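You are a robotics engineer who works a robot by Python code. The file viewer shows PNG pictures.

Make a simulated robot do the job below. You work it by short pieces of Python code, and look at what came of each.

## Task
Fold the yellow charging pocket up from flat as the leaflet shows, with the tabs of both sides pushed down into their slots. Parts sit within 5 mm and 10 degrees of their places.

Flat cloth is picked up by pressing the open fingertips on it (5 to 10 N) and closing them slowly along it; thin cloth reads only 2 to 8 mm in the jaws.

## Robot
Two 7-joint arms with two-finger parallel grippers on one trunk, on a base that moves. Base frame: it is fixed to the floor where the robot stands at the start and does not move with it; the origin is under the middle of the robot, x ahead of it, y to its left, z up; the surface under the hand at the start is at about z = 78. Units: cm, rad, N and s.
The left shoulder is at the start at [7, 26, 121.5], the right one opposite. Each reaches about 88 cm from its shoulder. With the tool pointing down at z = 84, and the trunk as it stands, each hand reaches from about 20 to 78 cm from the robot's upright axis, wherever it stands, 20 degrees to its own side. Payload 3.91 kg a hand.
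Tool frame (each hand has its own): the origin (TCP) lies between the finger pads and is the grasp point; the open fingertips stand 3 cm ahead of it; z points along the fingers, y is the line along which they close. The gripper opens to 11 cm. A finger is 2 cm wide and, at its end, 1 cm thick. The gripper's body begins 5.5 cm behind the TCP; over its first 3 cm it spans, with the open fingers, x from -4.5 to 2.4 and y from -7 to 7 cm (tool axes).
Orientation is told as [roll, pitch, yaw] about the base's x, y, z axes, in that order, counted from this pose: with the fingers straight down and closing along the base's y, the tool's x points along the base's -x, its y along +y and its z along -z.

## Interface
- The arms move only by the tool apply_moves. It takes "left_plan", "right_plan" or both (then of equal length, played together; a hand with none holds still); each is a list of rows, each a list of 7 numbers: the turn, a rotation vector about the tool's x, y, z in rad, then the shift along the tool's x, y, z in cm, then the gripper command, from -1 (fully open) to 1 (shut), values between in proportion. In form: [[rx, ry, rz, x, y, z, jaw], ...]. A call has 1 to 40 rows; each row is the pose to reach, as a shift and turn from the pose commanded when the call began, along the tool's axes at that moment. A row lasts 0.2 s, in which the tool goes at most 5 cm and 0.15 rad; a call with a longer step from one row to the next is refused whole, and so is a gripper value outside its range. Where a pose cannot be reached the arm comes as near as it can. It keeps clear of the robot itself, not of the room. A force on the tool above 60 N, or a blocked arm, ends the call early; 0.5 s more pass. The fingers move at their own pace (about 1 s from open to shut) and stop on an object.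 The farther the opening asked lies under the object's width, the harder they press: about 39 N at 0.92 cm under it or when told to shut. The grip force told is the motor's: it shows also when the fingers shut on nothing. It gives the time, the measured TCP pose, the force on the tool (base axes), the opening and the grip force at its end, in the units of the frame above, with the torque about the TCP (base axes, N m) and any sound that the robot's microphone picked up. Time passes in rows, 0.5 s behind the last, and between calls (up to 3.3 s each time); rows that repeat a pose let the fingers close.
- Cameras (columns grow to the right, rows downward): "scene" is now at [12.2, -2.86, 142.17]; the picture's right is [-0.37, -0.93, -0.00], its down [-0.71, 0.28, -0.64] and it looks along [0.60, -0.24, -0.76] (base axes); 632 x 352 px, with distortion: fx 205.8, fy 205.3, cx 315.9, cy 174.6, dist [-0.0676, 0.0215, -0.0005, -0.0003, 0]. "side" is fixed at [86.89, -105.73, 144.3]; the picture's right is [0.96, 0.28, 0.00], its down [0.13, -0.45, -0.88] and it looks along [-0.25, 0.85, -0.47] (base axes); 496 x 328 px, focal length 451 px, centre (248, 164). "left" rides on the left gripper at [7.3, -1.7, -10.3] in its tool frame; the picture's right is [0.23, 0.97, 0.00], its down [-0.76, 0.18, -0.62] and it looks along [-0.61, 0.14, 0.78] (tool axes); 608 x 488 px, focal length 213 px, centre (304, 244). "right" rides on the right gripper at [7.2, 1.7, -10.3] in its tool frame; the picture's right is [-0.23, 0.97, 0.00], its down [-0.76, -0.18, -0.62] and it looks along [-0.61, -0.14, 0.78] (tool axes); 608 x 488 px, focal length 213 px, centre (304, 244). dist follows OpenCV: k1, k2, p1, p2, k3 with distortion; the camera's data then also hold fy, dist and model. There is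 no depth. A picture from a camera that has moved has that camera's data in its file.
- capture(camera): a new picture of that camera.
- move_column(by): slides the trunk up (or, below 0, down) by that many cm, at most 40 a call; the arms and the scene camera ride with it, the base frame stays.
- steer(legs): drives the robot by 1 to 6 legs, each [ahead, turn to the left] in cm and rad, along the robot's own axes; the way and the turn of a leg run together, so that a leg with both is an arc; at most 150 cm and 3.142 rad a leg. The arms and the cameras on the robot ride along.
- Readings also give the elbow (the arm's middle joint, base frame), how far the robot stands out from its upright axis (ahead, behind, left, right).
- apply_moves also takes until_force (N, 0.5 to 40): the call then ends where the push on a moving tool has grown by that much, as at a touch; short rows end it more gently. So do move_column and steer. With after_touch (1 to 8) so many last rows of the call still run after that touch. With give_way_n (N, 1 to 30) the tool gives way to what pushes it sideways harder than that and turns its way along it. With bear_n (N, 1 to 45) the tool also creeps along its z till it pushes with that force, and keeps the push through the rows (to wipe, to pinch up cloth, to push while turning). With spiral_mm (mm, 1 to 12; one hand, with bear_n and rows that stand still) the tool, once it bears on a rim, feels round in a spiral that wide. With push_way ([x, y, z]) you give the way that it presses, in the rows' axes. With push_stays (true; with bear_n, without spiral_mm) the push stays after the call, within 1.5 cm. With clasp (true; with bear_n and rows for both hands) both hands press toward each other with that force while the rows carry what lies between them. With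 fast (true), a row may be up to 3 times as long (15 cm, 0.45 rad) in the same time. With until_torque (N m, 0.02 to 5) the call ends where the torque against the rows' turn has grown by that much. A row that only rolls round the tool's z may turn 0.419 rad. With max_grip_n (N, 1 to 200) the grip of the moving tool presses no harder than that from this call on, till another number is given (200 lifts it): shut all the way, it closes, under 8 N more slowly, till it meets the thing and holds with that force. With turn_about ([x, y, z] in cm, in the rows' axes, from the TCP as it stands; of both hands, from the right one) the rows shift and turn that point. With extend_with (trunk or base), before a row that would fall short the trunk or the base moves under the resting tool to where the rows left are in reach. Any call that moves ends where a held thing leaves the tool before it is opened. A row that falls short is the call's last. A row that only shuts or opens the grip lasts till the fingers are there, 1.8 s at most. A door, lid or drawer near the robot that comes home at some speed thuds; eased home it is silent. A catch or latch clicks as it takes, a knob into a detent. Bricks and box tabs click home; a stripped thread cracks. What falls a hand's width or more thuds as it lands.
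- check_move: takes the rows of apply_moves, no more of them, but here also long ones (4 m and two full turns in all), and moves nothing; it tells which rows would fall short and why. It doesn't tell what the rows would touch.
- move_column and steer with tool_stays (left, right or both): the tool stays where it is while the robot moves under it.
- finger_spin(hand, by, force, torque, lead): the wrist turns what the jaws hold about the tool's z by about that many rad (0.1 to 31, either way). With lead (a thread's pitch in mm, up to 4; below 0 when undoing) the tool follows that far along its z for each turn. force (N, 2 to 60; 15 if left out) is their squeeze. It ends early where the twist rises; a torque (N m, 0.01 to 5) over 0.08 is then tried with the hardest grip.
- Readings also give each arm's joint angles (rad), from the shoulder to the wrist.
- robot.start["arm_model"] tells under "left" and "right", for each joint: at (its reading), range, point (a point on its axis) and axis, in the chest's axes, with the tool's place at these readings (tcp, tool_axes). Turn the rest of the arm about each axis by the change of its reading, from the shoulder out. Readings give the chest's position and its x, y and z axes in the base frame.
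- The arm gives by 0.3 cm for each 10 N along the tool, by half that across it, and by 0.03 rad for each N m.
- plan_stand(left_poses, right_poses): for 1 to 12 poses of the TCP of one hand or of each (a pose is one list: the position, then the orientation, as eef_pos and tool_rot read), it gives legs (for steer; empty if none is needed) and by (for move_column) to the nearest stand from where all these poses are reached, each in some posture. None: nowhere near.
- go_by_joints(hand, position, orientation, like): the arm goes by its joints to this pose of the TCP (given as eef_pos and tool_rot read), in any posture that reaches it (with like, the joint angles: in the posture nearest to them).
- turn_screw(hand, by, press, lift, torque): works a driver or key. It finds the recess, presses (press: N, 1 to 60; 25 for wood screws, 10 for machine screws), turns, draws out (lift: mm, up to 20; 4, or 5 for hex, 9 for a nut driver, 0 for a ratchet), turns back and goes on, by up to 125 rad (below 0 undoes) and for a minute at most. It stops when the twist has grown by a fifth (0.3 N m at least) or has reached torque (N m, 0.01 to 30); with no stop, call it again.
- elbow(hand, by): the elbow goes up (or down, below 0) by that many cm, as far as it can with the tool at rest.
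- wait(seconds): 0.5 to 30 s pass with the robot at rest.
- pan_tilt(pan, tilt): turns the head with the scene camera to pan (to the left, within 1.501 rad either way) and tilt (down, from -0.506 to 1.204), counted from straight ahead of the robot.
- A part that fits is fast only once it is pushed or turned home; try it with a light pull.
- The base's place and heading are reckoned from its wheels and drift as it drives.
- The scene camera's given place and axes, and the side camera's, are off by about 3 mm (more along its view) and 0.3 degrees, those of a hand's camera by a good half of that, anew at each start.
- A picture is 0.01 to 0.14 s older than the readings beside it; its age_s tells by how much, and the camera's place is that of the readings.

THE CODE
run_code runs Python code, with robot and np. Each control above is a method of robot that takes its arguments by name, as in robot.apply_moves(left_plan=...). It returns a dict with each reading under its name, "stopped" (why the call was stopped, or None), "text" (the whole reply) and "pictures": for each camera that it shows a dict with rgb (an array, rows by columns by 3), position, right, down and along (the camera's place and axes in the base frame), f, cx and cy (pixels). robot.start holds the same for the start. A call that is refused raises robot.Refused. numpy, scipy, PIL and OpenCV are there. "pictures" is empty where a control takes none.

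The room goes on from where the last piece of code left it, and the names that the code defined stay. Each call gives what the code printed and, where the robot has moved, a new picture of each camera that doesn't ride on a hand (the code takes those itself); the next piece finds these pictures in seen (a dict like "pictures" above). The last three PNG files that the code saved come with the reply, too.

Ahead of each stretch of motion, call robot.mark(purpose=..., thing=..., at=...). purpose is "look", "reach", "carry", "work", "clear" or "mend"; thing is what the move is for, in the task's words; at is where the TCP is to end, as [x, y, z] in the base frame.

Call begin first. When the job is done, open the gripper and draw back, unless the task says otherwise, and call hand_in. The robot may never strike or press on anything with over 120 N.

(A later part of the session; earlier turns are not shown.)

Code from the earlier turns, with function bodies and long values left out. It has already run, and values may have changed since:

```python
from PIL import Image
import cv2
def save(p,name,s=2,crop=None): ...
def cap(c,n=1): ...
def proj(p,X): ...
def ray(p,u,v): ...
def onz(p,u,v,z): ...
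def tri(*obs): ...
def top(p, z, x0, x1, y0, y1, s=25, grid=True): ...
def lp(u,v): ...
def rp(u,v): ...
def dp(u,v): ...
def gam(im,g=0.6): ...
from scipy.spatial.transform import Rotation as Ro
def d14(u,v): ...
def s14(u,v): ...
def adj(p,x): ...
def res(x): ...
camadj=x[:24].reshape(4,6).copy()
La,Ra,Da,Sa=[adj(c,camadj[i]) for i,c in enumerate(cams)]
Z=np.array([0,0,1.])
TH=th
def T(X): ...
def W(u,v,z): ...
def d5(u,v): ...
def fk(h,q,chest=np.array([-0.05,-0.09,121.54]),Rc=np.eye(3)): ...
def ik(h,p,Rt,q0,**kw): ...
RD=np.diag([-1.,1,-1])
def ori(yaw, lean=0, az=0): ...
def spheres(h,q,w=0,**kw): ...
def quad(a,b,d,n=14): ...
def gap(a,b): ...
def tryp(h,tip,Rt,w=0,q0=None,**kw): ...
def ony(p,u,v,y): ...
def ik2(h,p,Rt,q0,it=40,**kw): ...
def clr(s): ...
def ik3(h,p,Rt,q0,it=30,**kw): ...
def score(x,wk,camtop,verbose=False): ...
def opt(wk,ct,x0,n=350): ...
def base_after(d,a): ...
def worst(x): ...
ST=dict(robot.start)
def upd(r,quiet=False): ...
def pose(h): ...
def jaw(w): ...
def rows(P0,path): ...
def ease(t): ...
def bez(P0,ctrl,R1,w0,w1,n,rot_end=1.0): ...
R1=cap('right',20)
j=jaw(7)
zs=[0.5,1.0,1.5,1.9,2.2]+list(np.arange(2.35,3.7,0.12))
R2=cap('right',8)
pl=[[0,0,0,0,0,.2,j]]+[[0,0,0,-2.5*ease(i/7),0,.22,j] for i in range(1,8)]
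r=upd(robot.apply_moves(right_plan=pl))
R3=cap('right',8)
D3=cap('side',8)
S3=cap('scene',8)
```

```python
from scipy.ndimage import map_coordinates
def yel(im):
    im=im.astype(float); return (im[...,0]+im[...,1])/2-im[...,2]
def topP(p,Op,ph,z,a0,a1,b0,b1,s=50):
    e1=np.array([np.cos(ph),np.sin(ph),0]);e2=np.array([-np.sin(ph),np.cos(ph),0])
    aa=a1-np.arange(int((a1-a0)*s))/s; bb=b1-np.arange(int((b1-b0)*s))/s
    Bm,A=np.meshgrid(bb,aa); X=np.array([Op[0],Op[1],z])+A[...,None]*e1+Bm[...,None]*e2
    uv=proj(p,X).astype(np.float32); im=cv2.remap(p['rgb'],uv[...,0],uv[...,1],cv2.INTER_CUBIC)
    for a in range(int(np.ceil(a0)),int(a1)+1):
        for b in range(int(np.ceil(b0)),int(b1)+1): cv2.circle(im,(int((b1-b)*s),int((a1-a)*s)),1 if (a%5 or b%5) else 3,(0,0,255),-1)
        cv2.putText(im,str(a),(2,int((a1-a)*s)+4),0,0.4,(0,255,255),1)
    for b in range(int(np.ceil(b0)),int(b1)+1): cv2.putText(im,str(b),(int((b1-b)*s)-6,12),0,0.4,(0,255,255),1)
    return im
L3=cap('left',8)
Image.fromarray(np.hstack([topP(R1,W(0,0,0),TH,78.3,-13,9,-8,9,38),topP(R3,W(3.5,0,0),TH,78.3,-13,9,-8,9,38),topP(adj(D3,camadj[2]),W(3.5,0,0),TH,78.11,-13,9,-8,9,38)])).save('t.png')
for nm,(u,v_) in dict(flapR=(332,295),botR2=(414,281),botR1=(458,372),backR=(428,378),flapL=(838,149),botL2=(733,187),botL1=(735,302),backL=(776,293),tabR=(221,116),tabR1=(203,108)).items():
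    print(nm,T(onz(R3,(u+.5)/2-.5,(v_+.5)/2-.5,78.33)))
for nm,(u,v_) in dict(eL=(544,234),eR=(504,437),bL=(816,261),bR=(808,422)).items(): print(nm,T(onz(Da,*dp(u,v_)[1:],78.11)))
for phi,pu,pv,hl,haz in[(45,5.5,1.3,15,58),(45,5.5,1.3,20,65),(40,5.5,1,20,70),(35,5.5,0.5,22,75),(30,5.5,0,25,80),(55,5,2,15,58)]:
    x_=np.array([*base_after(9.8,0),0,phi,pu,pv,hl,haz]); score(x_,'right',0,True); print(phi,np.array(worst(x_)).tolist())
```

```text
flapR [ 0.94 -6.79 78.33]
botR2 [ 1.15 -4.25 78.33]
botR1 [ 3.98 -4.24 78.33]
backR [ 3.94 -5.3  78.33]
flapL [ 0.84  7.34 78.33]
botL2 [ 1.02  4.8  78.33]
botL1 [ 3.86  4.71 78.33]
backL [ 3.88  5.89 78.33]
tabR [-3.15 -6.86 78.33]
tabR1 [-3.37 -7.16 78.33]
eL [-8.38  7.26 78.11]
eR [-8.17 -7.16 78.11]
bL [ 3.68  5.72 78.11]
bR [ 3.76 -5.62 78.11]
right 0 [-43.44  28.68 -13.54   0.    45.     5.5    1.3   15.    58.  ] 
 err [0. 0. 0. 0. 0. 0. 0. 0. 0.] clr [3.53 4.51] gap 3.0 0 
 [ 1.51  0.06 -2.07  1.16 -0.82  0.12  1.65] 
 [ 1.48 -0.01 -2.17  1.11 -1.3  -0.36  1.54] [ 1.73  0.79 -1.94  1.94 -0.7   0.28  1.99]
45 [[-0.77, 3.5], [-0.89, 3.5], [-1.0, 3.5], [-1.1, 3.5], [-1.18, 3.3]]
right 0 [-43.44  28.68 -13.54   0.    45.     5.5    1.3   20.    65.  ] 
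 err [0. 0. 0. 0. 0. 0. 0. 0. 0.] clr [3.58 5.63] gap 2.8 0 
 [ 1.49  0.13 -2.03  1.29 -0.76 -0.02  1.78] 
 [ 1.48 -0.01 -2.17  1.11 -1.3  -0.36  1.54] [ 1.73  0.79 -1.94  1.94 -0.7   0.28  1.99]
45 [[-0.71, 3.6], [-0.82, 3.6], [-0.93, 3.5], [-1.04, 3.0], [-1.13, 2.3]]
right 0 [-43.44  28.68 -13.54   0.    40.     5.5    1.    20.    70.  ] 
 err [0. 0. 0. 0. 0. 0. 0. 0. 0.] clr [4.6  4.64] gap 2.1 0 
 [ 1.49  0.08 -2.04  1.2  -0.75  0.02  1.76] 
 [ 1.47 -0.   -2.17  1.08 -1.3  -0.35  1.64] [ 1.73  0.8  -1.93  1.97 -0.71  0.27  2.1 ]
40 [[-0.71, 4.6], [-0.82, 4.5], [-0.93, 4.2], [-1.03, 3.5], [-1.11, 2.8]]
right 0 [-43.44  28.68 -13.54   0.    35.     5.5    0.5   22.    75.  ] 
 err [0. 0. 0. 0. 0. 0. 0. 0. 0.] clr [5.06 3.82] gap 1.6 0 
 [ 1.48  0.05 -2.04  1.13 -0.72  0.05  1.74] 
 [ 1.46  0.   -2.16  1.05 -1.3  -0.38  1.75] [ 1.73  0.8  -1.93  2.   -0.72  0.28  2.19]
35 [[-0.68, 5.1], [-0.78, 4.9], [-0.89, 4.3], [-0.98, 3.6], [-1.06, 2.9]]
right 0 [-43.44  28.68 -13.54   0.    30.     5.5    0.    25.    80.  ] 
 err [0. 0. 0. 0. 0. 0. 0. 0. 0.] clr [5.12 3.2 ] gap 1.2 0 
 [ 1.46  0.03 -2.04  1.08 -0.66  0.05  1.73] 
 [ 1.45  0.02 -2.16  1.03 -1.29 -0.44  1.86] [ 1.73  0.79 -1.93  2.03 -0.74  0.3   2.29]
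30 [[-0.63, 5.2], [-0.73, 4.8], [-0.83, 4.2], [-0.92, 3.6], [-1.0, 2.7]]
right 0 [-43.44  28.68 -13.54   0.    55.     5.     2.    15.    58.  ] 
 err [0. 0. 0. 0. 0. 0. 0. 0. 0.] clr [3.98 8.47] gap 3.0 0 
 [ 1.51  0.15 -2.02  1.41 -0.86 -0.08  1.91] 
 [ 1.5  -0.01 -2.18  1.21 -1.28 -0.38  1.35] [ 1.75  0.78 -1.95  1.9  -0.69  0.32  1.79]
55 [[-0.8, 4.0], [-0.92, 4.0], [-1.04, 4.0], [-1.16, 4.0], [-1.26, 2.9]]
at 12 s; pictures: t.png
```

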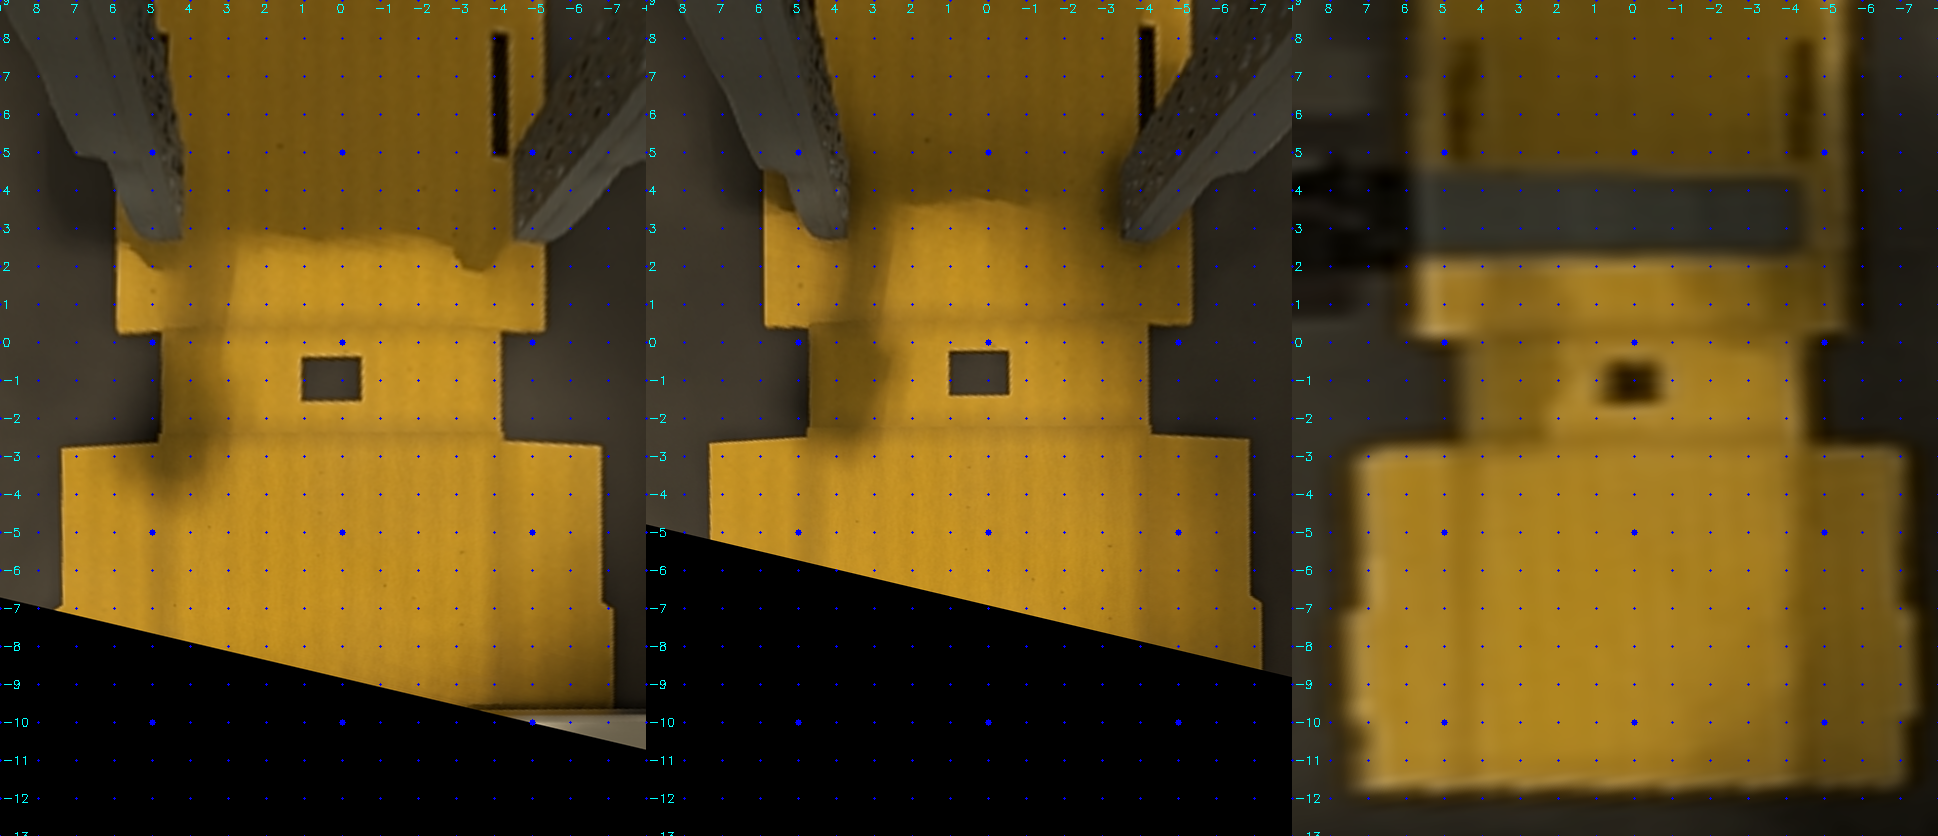

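```python
def KW(): return dict(chest=np.array(ST['chest position']),Rc=np.array(ST['chest axes']).T)
def sim(h,path):
    q=np.array(ST[h+'_joint angles']);out=[]
    for p,Rm,w in path:
        q,e=ik2(h,p,Rm,q,**KW()); out.append((q,e,spheres(h,q,w,**KW())))
    return out
n=12
pR,RR=pose('right')
pr=bez((pR,RR),[W(8.3,0.8,pR[2]),W(8.2,2.8,pR[2])],Ro.from_euler('z',np.radians(43)).as_matrix()@RR,7,7,n)
RL=ori(-70,20,110); tipL=W(16.5,16,93)
pl=bez(pose('left'),[W(15,16,108),tipL-3*RL[:,2]],RL,11,6,n,.9)
a=sim('left',pl);b=sim('right',pr)
print([(round(x[1],2),np.round(clr(x[2]),1).tolist(),round(gap(x[2],y[2]),1)) for x,y in zip(a,b)])
ck=robot.check_move(left_plan=rows(pose('left'),pl),right_plan=rows((pR,RR),pr))['text'];print(ck)
if min(min(clr(x[2])) for x in a)>3.5 and 'every row is in reach' in ck:
    robot.mark(purpose='carry',thing='yellow charging pocket, to free table where both hands reach it',at=list(map(float,pr[-1][0])))
    r=upd(robot.apply_moves(left_plan=rows(pose('left'),pl),right_plan=rows((pR,RR),pr)))
    R4=cap('right',8);L4=cap('left',8); save(R4,'r.png',2);save(L4,'l.png',2); print(ST['left_joint angles'],clr(spheres('left',np.array(ST['left_joint angles']),6,**KW())))
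```

```text
[(np.float64(0.01), [6.8, 10.9], np.float64(12.2)), (np.float64(0.0), [7.0, 10.8], np.float64(11.5)), (np.float64(0.0), [7.4, 10.6], np.float64(10.5)), (np.float64(0.0), [8.2, 10.2], np.float64(9.3)), (np.float64(0.0), [9.2, 9.3], np.float64(8.2)), (np.float64(0.0), [9.0, 8.3], np.float64(7.3)), (np.float64(0.0), [8.7, 7.4], np.float64(6.6)), (np.float64(0.0), [8.4, 6.7], np.float64(6.3)), (np.float64(0.0), [8.2, 6.2], np.float64(6.5)), (np.float64(0.0), [8.1, 5.8], np.float64(6.7)), (np.float64(0.0), [8.0, 5.7], np.float64(6.7)), (np.float64(0.0), [7.7, 5.6], np.float64(6.7))]
every row is in reach
t 14.5 stopped None {"left joints allow a turn about the tool's z of": [5.236, -1.222], "right joints allow a turn about the tool's z of": [1.396, -5.061]}
  left tip [16.53 15.92 93.03] rot [ -0.34 -19.94 -56.15] F [0.3, 0.3, 0.0] M [0.02, 0.02, -0.03] w 6.02 0.1
  right tip [ 8.44  2.73 78.21] rot [ 0.06 -0.11 56.04] F [3.0, -2.6, 15.0] M [0.0, 0.17, -0.19] w 6.97 0.1
[1.785, 0.157, -2.011, 1.457, -0.855, 0.14, 1.955] (np.float64(7.749157656488149), np.float64(5.550495820781498))
at 14 s; pictures: scene, side, r.png, l.png
```

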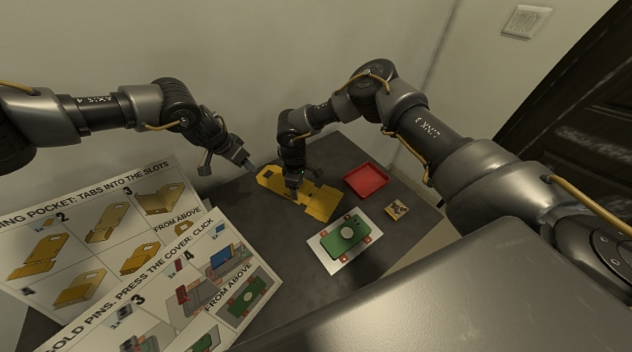

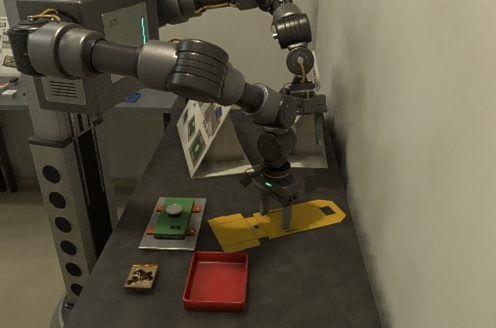

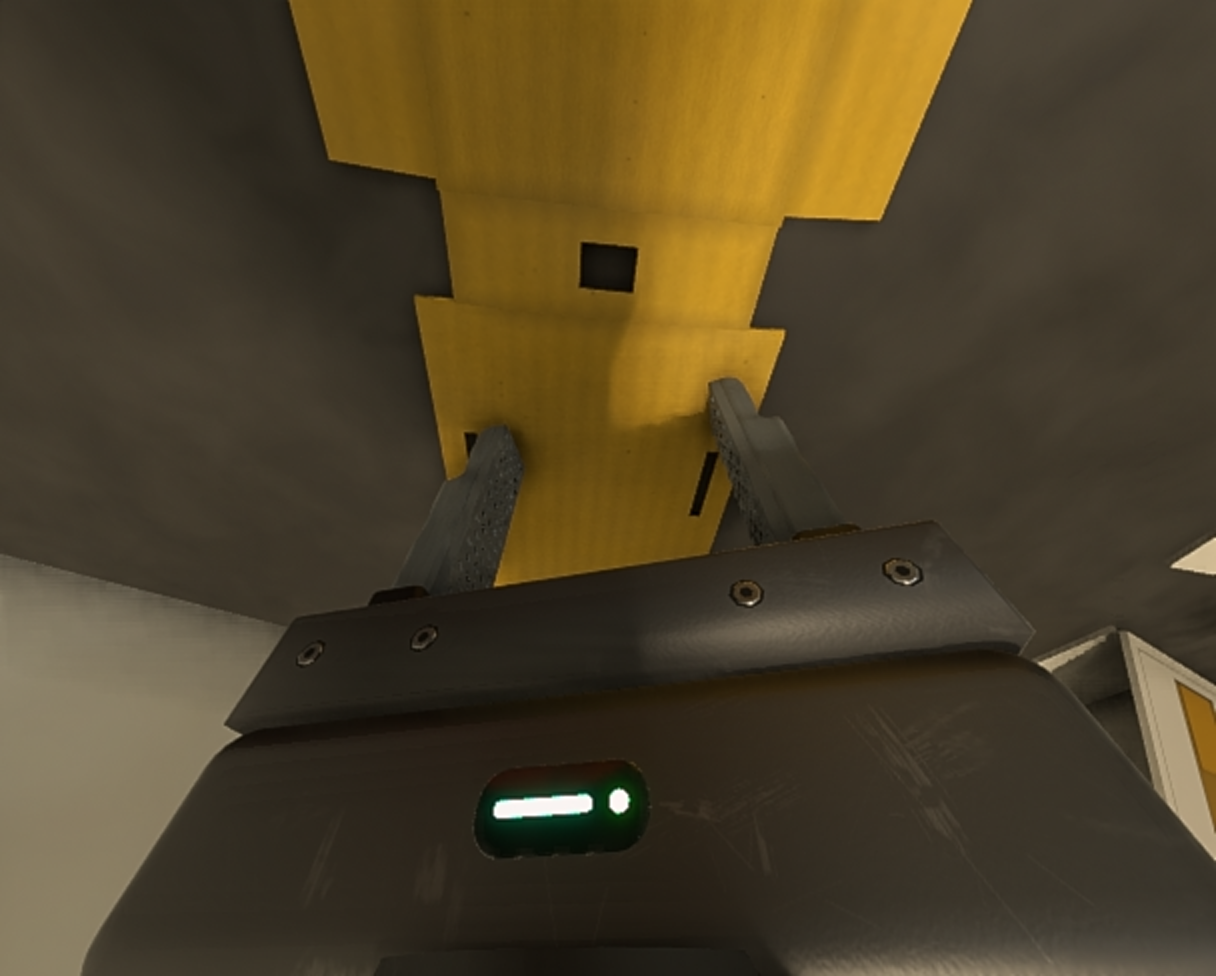

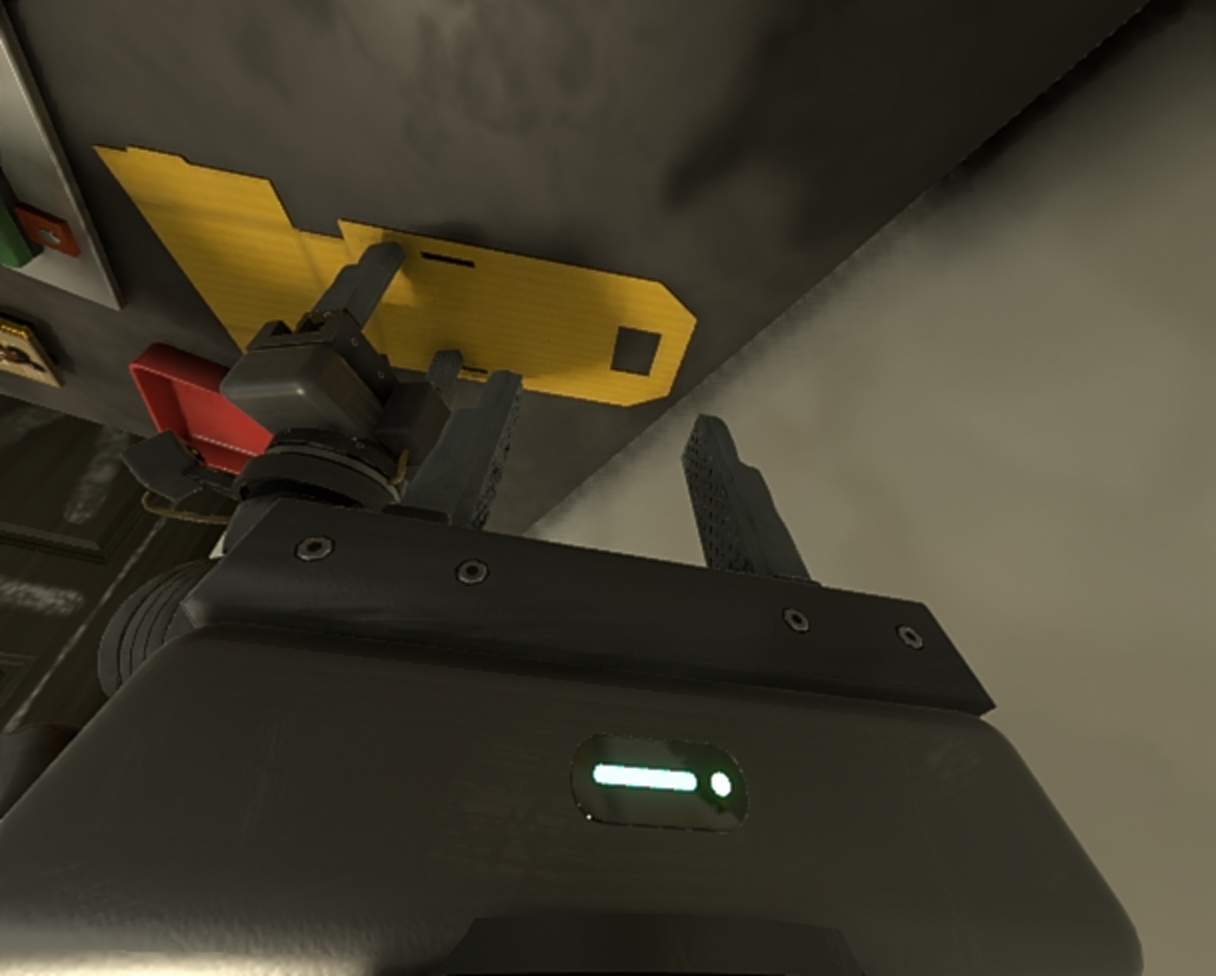

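```python
pR,RR=pose('right')
pr=bez((pR,RR),[W(8.8,3.3,pR[2])],Ro.from_euler('z',np.radians(30)).as_matrix()@RR,7,7,7)
robot.mark(purpose='carry',thing='yellow charging pocket, to free table where both hands reach it',at=list(map(float,pr[-1][0])))
r=upd(robot.apply_moves(right_plan=rows((pR,RR),pr)))
R5=cap('right',8);L5=cap('left',8); save(R5,'r.png',2);save(L5,'l.png',2)
```

```text
t 16.1 stopped None {"right joints allow a turn about the tool's z of": [1.92, -4.538]}
  left tip [16.49 15.89 93.04] rot [ -0.17 -19.88 -56.04] F [0.0, 0.3, -0.6] M [0.01, 0.02, -0.01] w 6.02 0.0
  right tip [ 8.73  3.47 78.36] rot [ 0.06 -0.23 86.  ] F [-0.3, 1.3, 11.7] M [-0.03, 0.03, -0.3] w 6.98 0.0
at 16 s; pictures: scene, side, r.png, l.png
```

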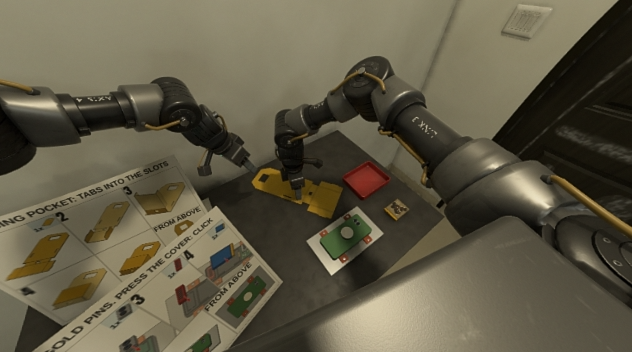

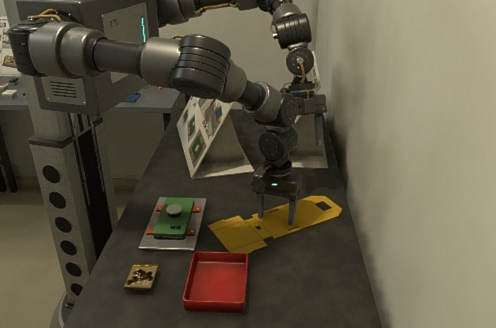

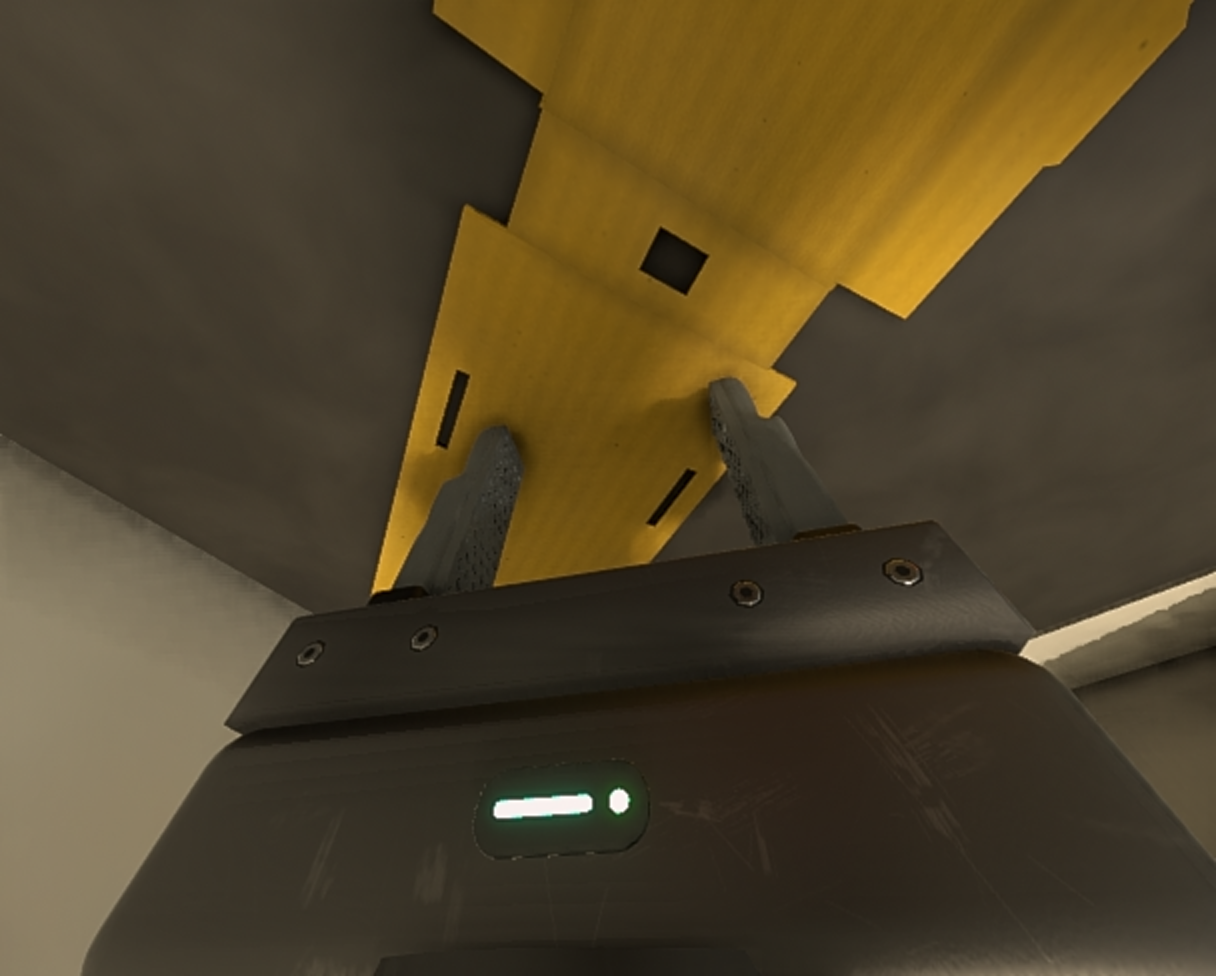

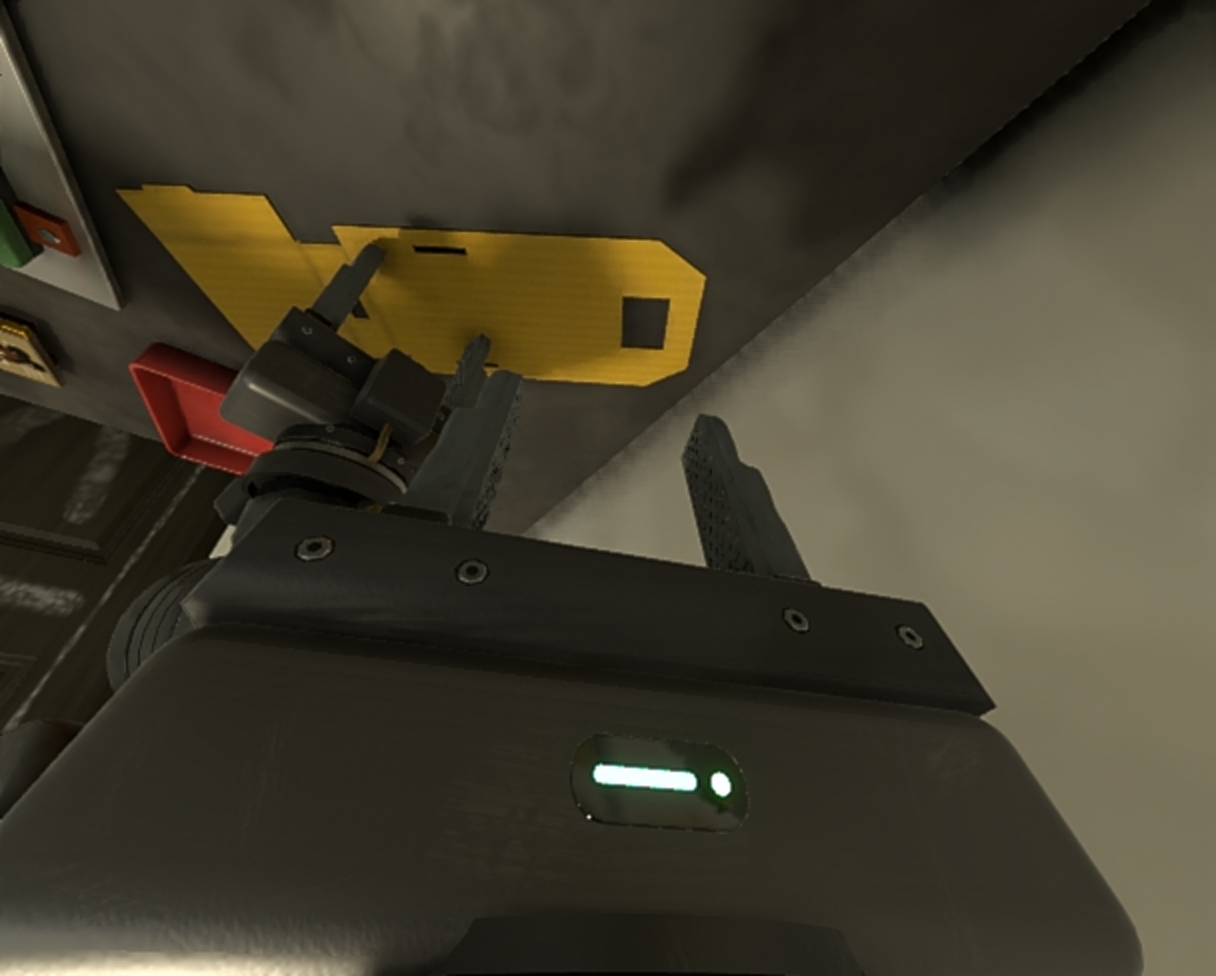

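```python
def px(p,u,v,s=2,z=78.33): return onz(p,(u+.5)/s-.5,(v+.5)/s-.5,z)
a=px(R5,797,383);b=px(R5,466,204); c=px(R5,906,319); d=px(R5,433,14)
OP=(a+b)/2; v=a-b+c-d; PH=np.arctan2(-v[0],v[1]); print(T(OP),np.degrees(PH-TH))
def E(): return np.array([np.cos(PH),np.sin(PH),0]),np.array([-np.sin(PH),np.cos(PH),0])
def PW(a,b,z): e1,e2=E(); return np.array([OP[0],OP[1],0])+a*e1+b*e2+z*Z
def PT(X): e1,e2=E(); X=np.asarray(X); return np.stack([(X-OP)@e1,(X-OP)@e2,X[...,2]],-1)
for nm,uv in dict(flapL=(906,319),flapR=(433,14),hL=(836,284),hR=(543,94),f2R=(540,105),tab0=(1043,167),tab1=(1059,165),tab2=(1186,27),s1=(457,370),s2=(469,375),s3=(447,448),s4=(436,445),t1=(687,469),t2=(696,473),t3=(654,527),t4=(646,523),b1=(507,227),b2=(772,368)).items(): print(nm,PT(px(R5,*uv)))
for nm,uv in dict(end=(116,190),tab3=(141,189),tab2=(142,184),tab1=(188,186),flap=(265,195),back=(331,226),sh=(661,240),hd=(706,277),hd2=(688,369),sh2=(645,387),h1=(622,297),h2=(670,298),h3=(663,349),h4=(621,347)).items(): print(nm,PT(px(L5,*uv)))
Image.fromarray(np.hstack([topP(p,OP,PH,78.33,-13,24,-9,9,30) for p in(R5,L5)])).save('t.png')
def drawfing(p,h,s=3,im=None):
    if im is None: im=cv2.resize(gam(p['rgb'],.7),None,fx=s,fy=s,interpolation=cv2.INTER_CUBIC)
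    P_,Rm=pose(h); w=ST[h+'_width']
    for sg in(-1,1):
        c=np.array([[1,sg*w/2,-3],[1,sg*w/2,3],[1,sg*(w/2+1),3],[-1,sg*(w/2+1),3],[-1,sg*w/2,3],[1,sg*w/2,3],[-1,sg*w/2,3],[-1,sg*w/2,-3]])
        uv=(proj(p,P_+c@Rm.T)+.5)*s-.5; cv2.polylines(im,[uv.round().astype(np.int32)],False,(0,255,255),1)
    return im
Image.fromarray(np.vstack([drawfing(R5,'right',7)[7*175:7*270,7*200:7*420],drawfing(L5,'left',7)[7*175:7*270,7*200:7*420]])).save('f.png')
for hl,haz in[(20,70),(25,80),(25,90),(30,85),(20,90)]:
    x_=np.array([*base_after(9.8,0),0,np.degrees(PH-TH),*T(OP)[:2],hl,haz]); score(x_,'right',0,True); print(np.array(worst(x_)).tolist())
```

```text
[ 5.67  0.8  78.33] 32.967828185682905
flapL [-3.08  7.17 78.33]
flapR [-3.04 -7.13 78.33]
hL [-2.87  4.52 78.33]
hR [-2.91 -4.58 78.33]
f2R [-2.7  -4.58 78.33]
tab0 [-7.21  7.16 78.33]
tab1 [-7.42  7.48 78.33]
tab2 [-10.06   7.48  78.33]
s1 [ 4.63 -4.73 78.33]
s2 [ 4.62 -4.33 78.33]
s3 [ 7.84 -4.31 78.33]
s4 [ 7.89 -4.71 78.33]
t1 [ 4.68  4.27 78.33]
t2 [ 4.69  4.69 78.33]
t3 [ 7.95  4.69 78.33]
t4 [ 7.89  4.26 78.33]
b1 [ 0.   -4.51 78.33]
b2 [-0.03  4.53 78.33]
end [-12.11   6.92  78.33]
tab3 [-10.5    7.01  78.33]
tab2 [-10.19   7.27  78.33]
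tab1 [-7.5   7.25 78.33]
flap [-3.25  6.92 78.33]
back [-0.31  5.37 78.33]
sh [19.02  5.27 78.33]
hd [21.93  3.19 78.33]
hd2 [21.94 -4.05 78.33]
sh2 [18.86 -6.11 78.33]
h1 [16.87  1.62 78.33]
h2 [19.94  1.7  78.33]
h3 [19.9  -2.32 78.33]
h4 [16.88 -2.33 78.33]
right 0 [-43.44  28.68 -13.54   0.    32.97   5.67   0.8   20.    70.  ] 
 err [0. 0. 0. 0. 0. 0. 0. 0. 0.] clr [5.1  2.27] gap 2.1 0 
 [ 1.48  0.   -2.08  1.01 -0.73  0.19  1.6 ] 
 [ 1.46 -0.01 -2.16  1.03 -1.29 -0.41  1.81] [ 1.73  0.78 -1.93  2.01 -0.73  0.29  2.24]
[[-0.7, 5.2], [-0.81, 4.8], [-0.91, 4.3], [-1.0, 3.7], [-1.08, 3.0]]
right 0 [-43.44  28.68 -13.54   0.    32.97   5.67   0.8   25.    80.  ] 
 err [0. 0. 0. 0. 0. 0. 0. 0. 0.] clr [4.38 3.98] gap 1.2 0 
 [ 1.46  0.08 -2.03  1.18 -0.67 -0.02  1.79] 
 [ 1.46 -0.01 -2.16  1.03 -1.29 -0.41  1.81] [ 1.73  0.78 -1.93  2.01 -0.73  0.29  2.24]
[[-0.63, 4.5], [-0.74, 4.2], [-0.84, 3.7], [-0.93, 3.0], [-1.01, 2.2]]
right 0 [-43.44  28.68 -13.54   0.    32.97   5.67   0.8   25.    90.  ] 
 err [0. 0. 0. 0. 0. 0. 0. 0. 0.] clr [6.13 5.5 ] gap -0.3 0 
 [ 1.47  0.07 -2.02  1.22 -0.7  -0.13  1.99] 
 [ 1.46 -0.01 -2.16  1.03 -1.29 -0.41  1.81] [ 1.73  0.78 -1.93  2.01 -0.73  0.29  2.24]
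[[-0.67, 6.2], [-0.77, 5.8], [-0.86, 5.1], [-0.95, 3.4], [-1.03, 1.7]]
right 0 [-43.44  28.68 -13.54   0.    32.97   5.67   0.8   30.    85.  ] 
 err [0. 0. 0. 0. 0. 0. 0. 0. 0.] clr [3.68 5.12] gap 1.0 0 
 [ 1.44  0.14 -2.01  1.28 -0.59 -0.16  1.86] 
 [ 1.46 -0.01 -2.16  1.03 -1.29 -0.41  1.81] [ 1.73  0.78 -1.93  2.01 -0.73  0.29  2.24]
[[-0.56, 3.8], [-0.66, 3.5], [-0.76, 3.0], [-0.85, 2.3], [-0.93, 0.9]]
right 0 [-43.44  28.68 -13.54   0.    32.97   5.67   0.8   20.    90.  ] 
 err [0. 0. 0. 0. 0. 0. 0. 0. 0.] clr [7.48 5.04] gap -0.8 0 
 [ 1.48  0.   -2.04  1.12 -0.79 -0.03  2.  ] 
 [ 1.46 -0.01 -2.16  1.03 -1.29 -0.41  1.81] [ 1.73  0.78 -1.93  2.01 -0.73  0.29  2.24]
[[-0.75, 7.7], [-0.85, 7.1], [-0.94, 5.7], [-1.03, 4.2], [-1.1, 2.8]]
at 16 s; pictures: t.png, f.png
```

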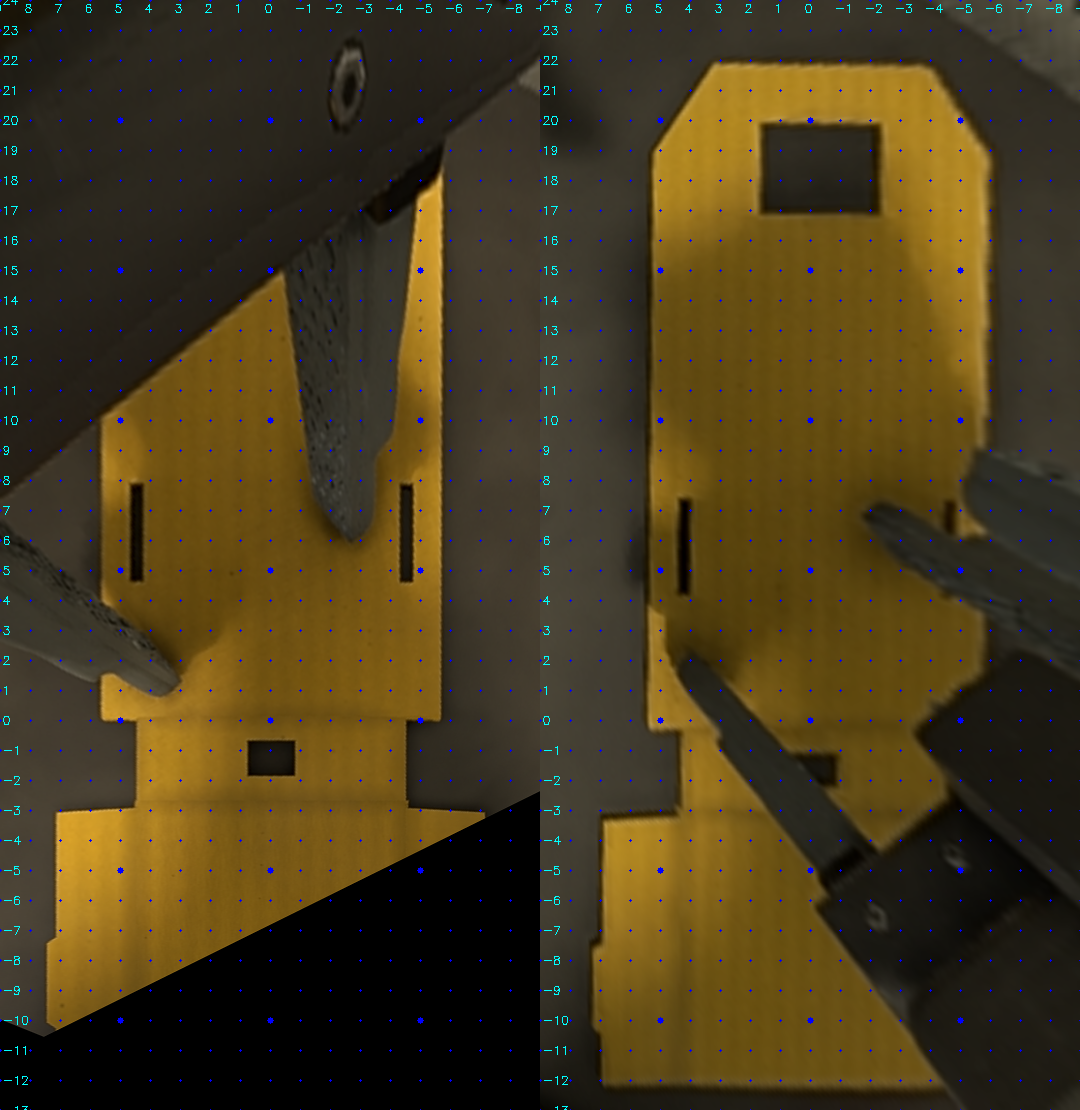

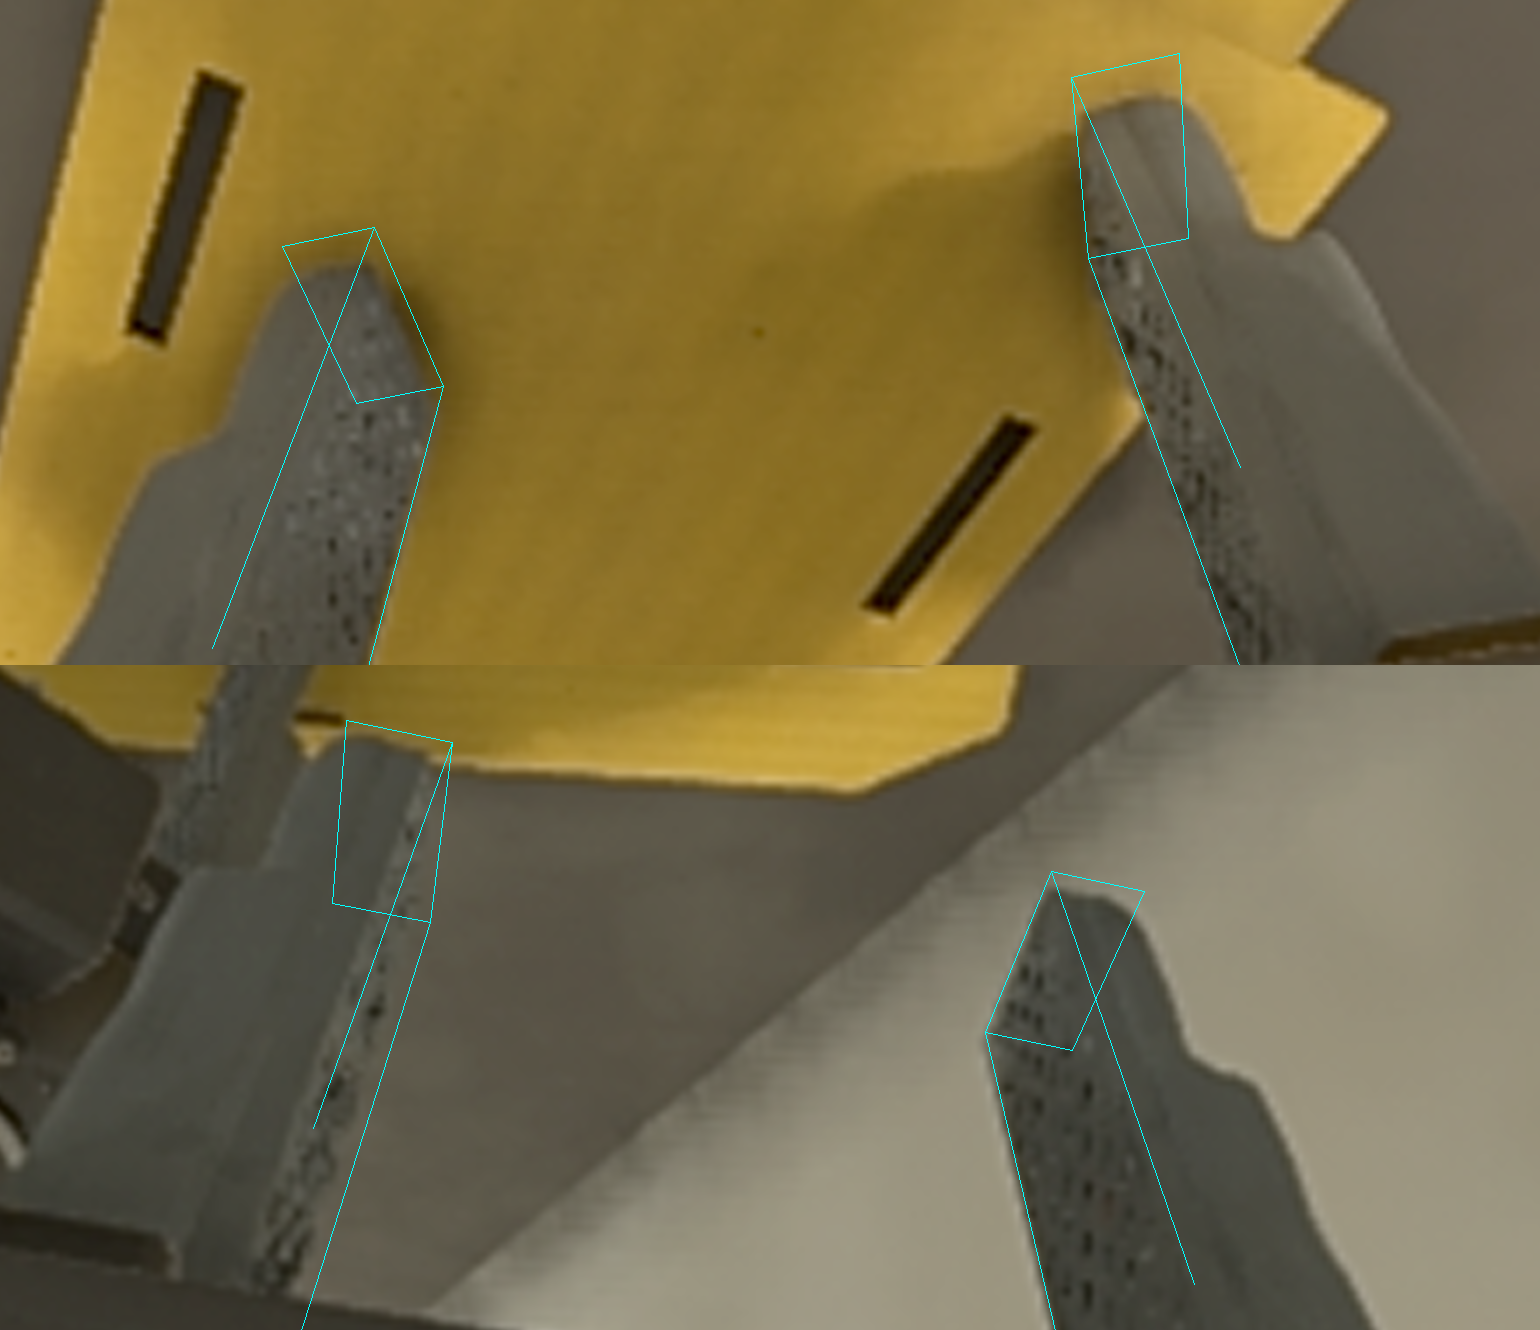

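```python
def capr(n=8):
    p=cap('right',n); _,Rm=pose('right'); p['position']=p['position']+Rm@np.array([0.22,-0.04,0]); return p
def capl(n=8):
    p=cap('left',n); _,Rm=pose('left'); p['position']=p['position']+Rm@np.array([0.08,0.08,0]); return p
OP=OP+pose('right')[1]@np.array([0.22,-0.04,0])
def PO(roll=0,pitch=0,yaw=0):
    # roll>0: top leans to +lateral ; pitch>0: top leans toward the head
    e1,e2=E(); return Ro.from_rotvec(e2*np.radians(pitch)).as_matrix()@Ro.from_rotvec(-e1*np.radians(roll)).as_matrix()@Ro.from_euler('z',PH+np.radians(yaw)).as_matrix()@RD
def HP(loc,tgt,Rm): return PW(*tgt)-Rm@np.array(loc,float)
phd=np.degrees(PH-TH)
RL=ori(phd+82+180,21,phd+82); pLt=HP([.9,0,3],(17.9,3.1,79.6),RL)
n=12
pl=bez(pose('left'),[pLt+[0,0,7],pLt],RL,6,4.2,n,.7)
RRt=PO(-1.7); pRt=HP([0,-3.5,3],(-5.1,-7.65,79.2),RRt); pR,RR=pose('right')
PC=(pR+[0,0,-0.38],RR)  # commanded pose lies below, by the press
pr=bez(PC,[pR+[0,0,4],pRt+[0,0,2],pRt],RRt,7,7,n)
rv=Ro.from_matrix(RRt@RR.T).as_rotvec(); pr=[(p,Ro.from_rotvec(rv*ease(max(0,(i-1)/(n-2)))).as_matrix()@RR,w) for i,(p,_,w) in enumerate(pr)]
a=sim('left',pl);b=sim('right',pr)
print(np.array([(x[1],*clr(x[2]),gap(x[2],y[2])) for x,y in zip(a,b)]).T)
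ck=robot.check_move(left_plan=rows(pose('left'),pl),right_plan=rows(PC,pr))['text'];print(ck)
if min(min(clr(x[2])) for x in a)>2.8 and 'every row is in reach' in ck:
    robot.mark(purpose='reach',thing='right side flap of the pocket; the left hand to its back panel',at=list(map(float,pRt)))
    r=upd(robot.apply_moves(left_plan=rows(pose('left'),pl),right_plan=rows(PC,pr)))
    R6=capr();L6=capl(); save(R6,'r.png',2);save(L6,'l.png',2); print(ST['left_joint angles'],clr(spheres('left',np.array(ST['left_joint angles']),6,**KW())))
```

```text
[[ 0.    0.    0.    0.    0.    0.    0.    0.    0.    0.    0.01  0.  ]
 [ 7.82  7.69  7.46  7.36  7.31  7.38  7.43  7.32  7.14  6.95  6.81  6.76]
 [ 5.53  5.29  4.95  4.57  4.21  3.9   3.66  3.48  3.37  3.32  3.31  3.3 ]
 [ 5.81  5.67  5.75  6.52  8.07  9.59 10.79 12.06 13.05 13.63 13.87 13.91]]
every row is in reach
t 18.9 stopped None {"left joints allow a turn about the tool's z of": [5.236, -2.793], "right joints allow a turn about the tool's z of": [1.222, -5.061]}
  left tip [19.45 12.23 80.04] rot [ -0.06 -21.03 -52.02] F [0.6, 0.2, -0.3] M [0.0, 0.02, 0.0] w 4.26 0.0
  right tip [ 3.71 -5.84 79.08] rot [ 1.49  0.23 47.04] F [0.3, -0.5, -0.1] M [-0.02, 0.0, 0.01] w 6.99 0.0
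[1.515, -0.005, -2.093, 1.073, -0.721, 0.099, 1.852] (np.float64(6.521777227598395), np.float64(3.1500182107649244))
at 19 s; pictures: scene, side, r.png, l.png
```

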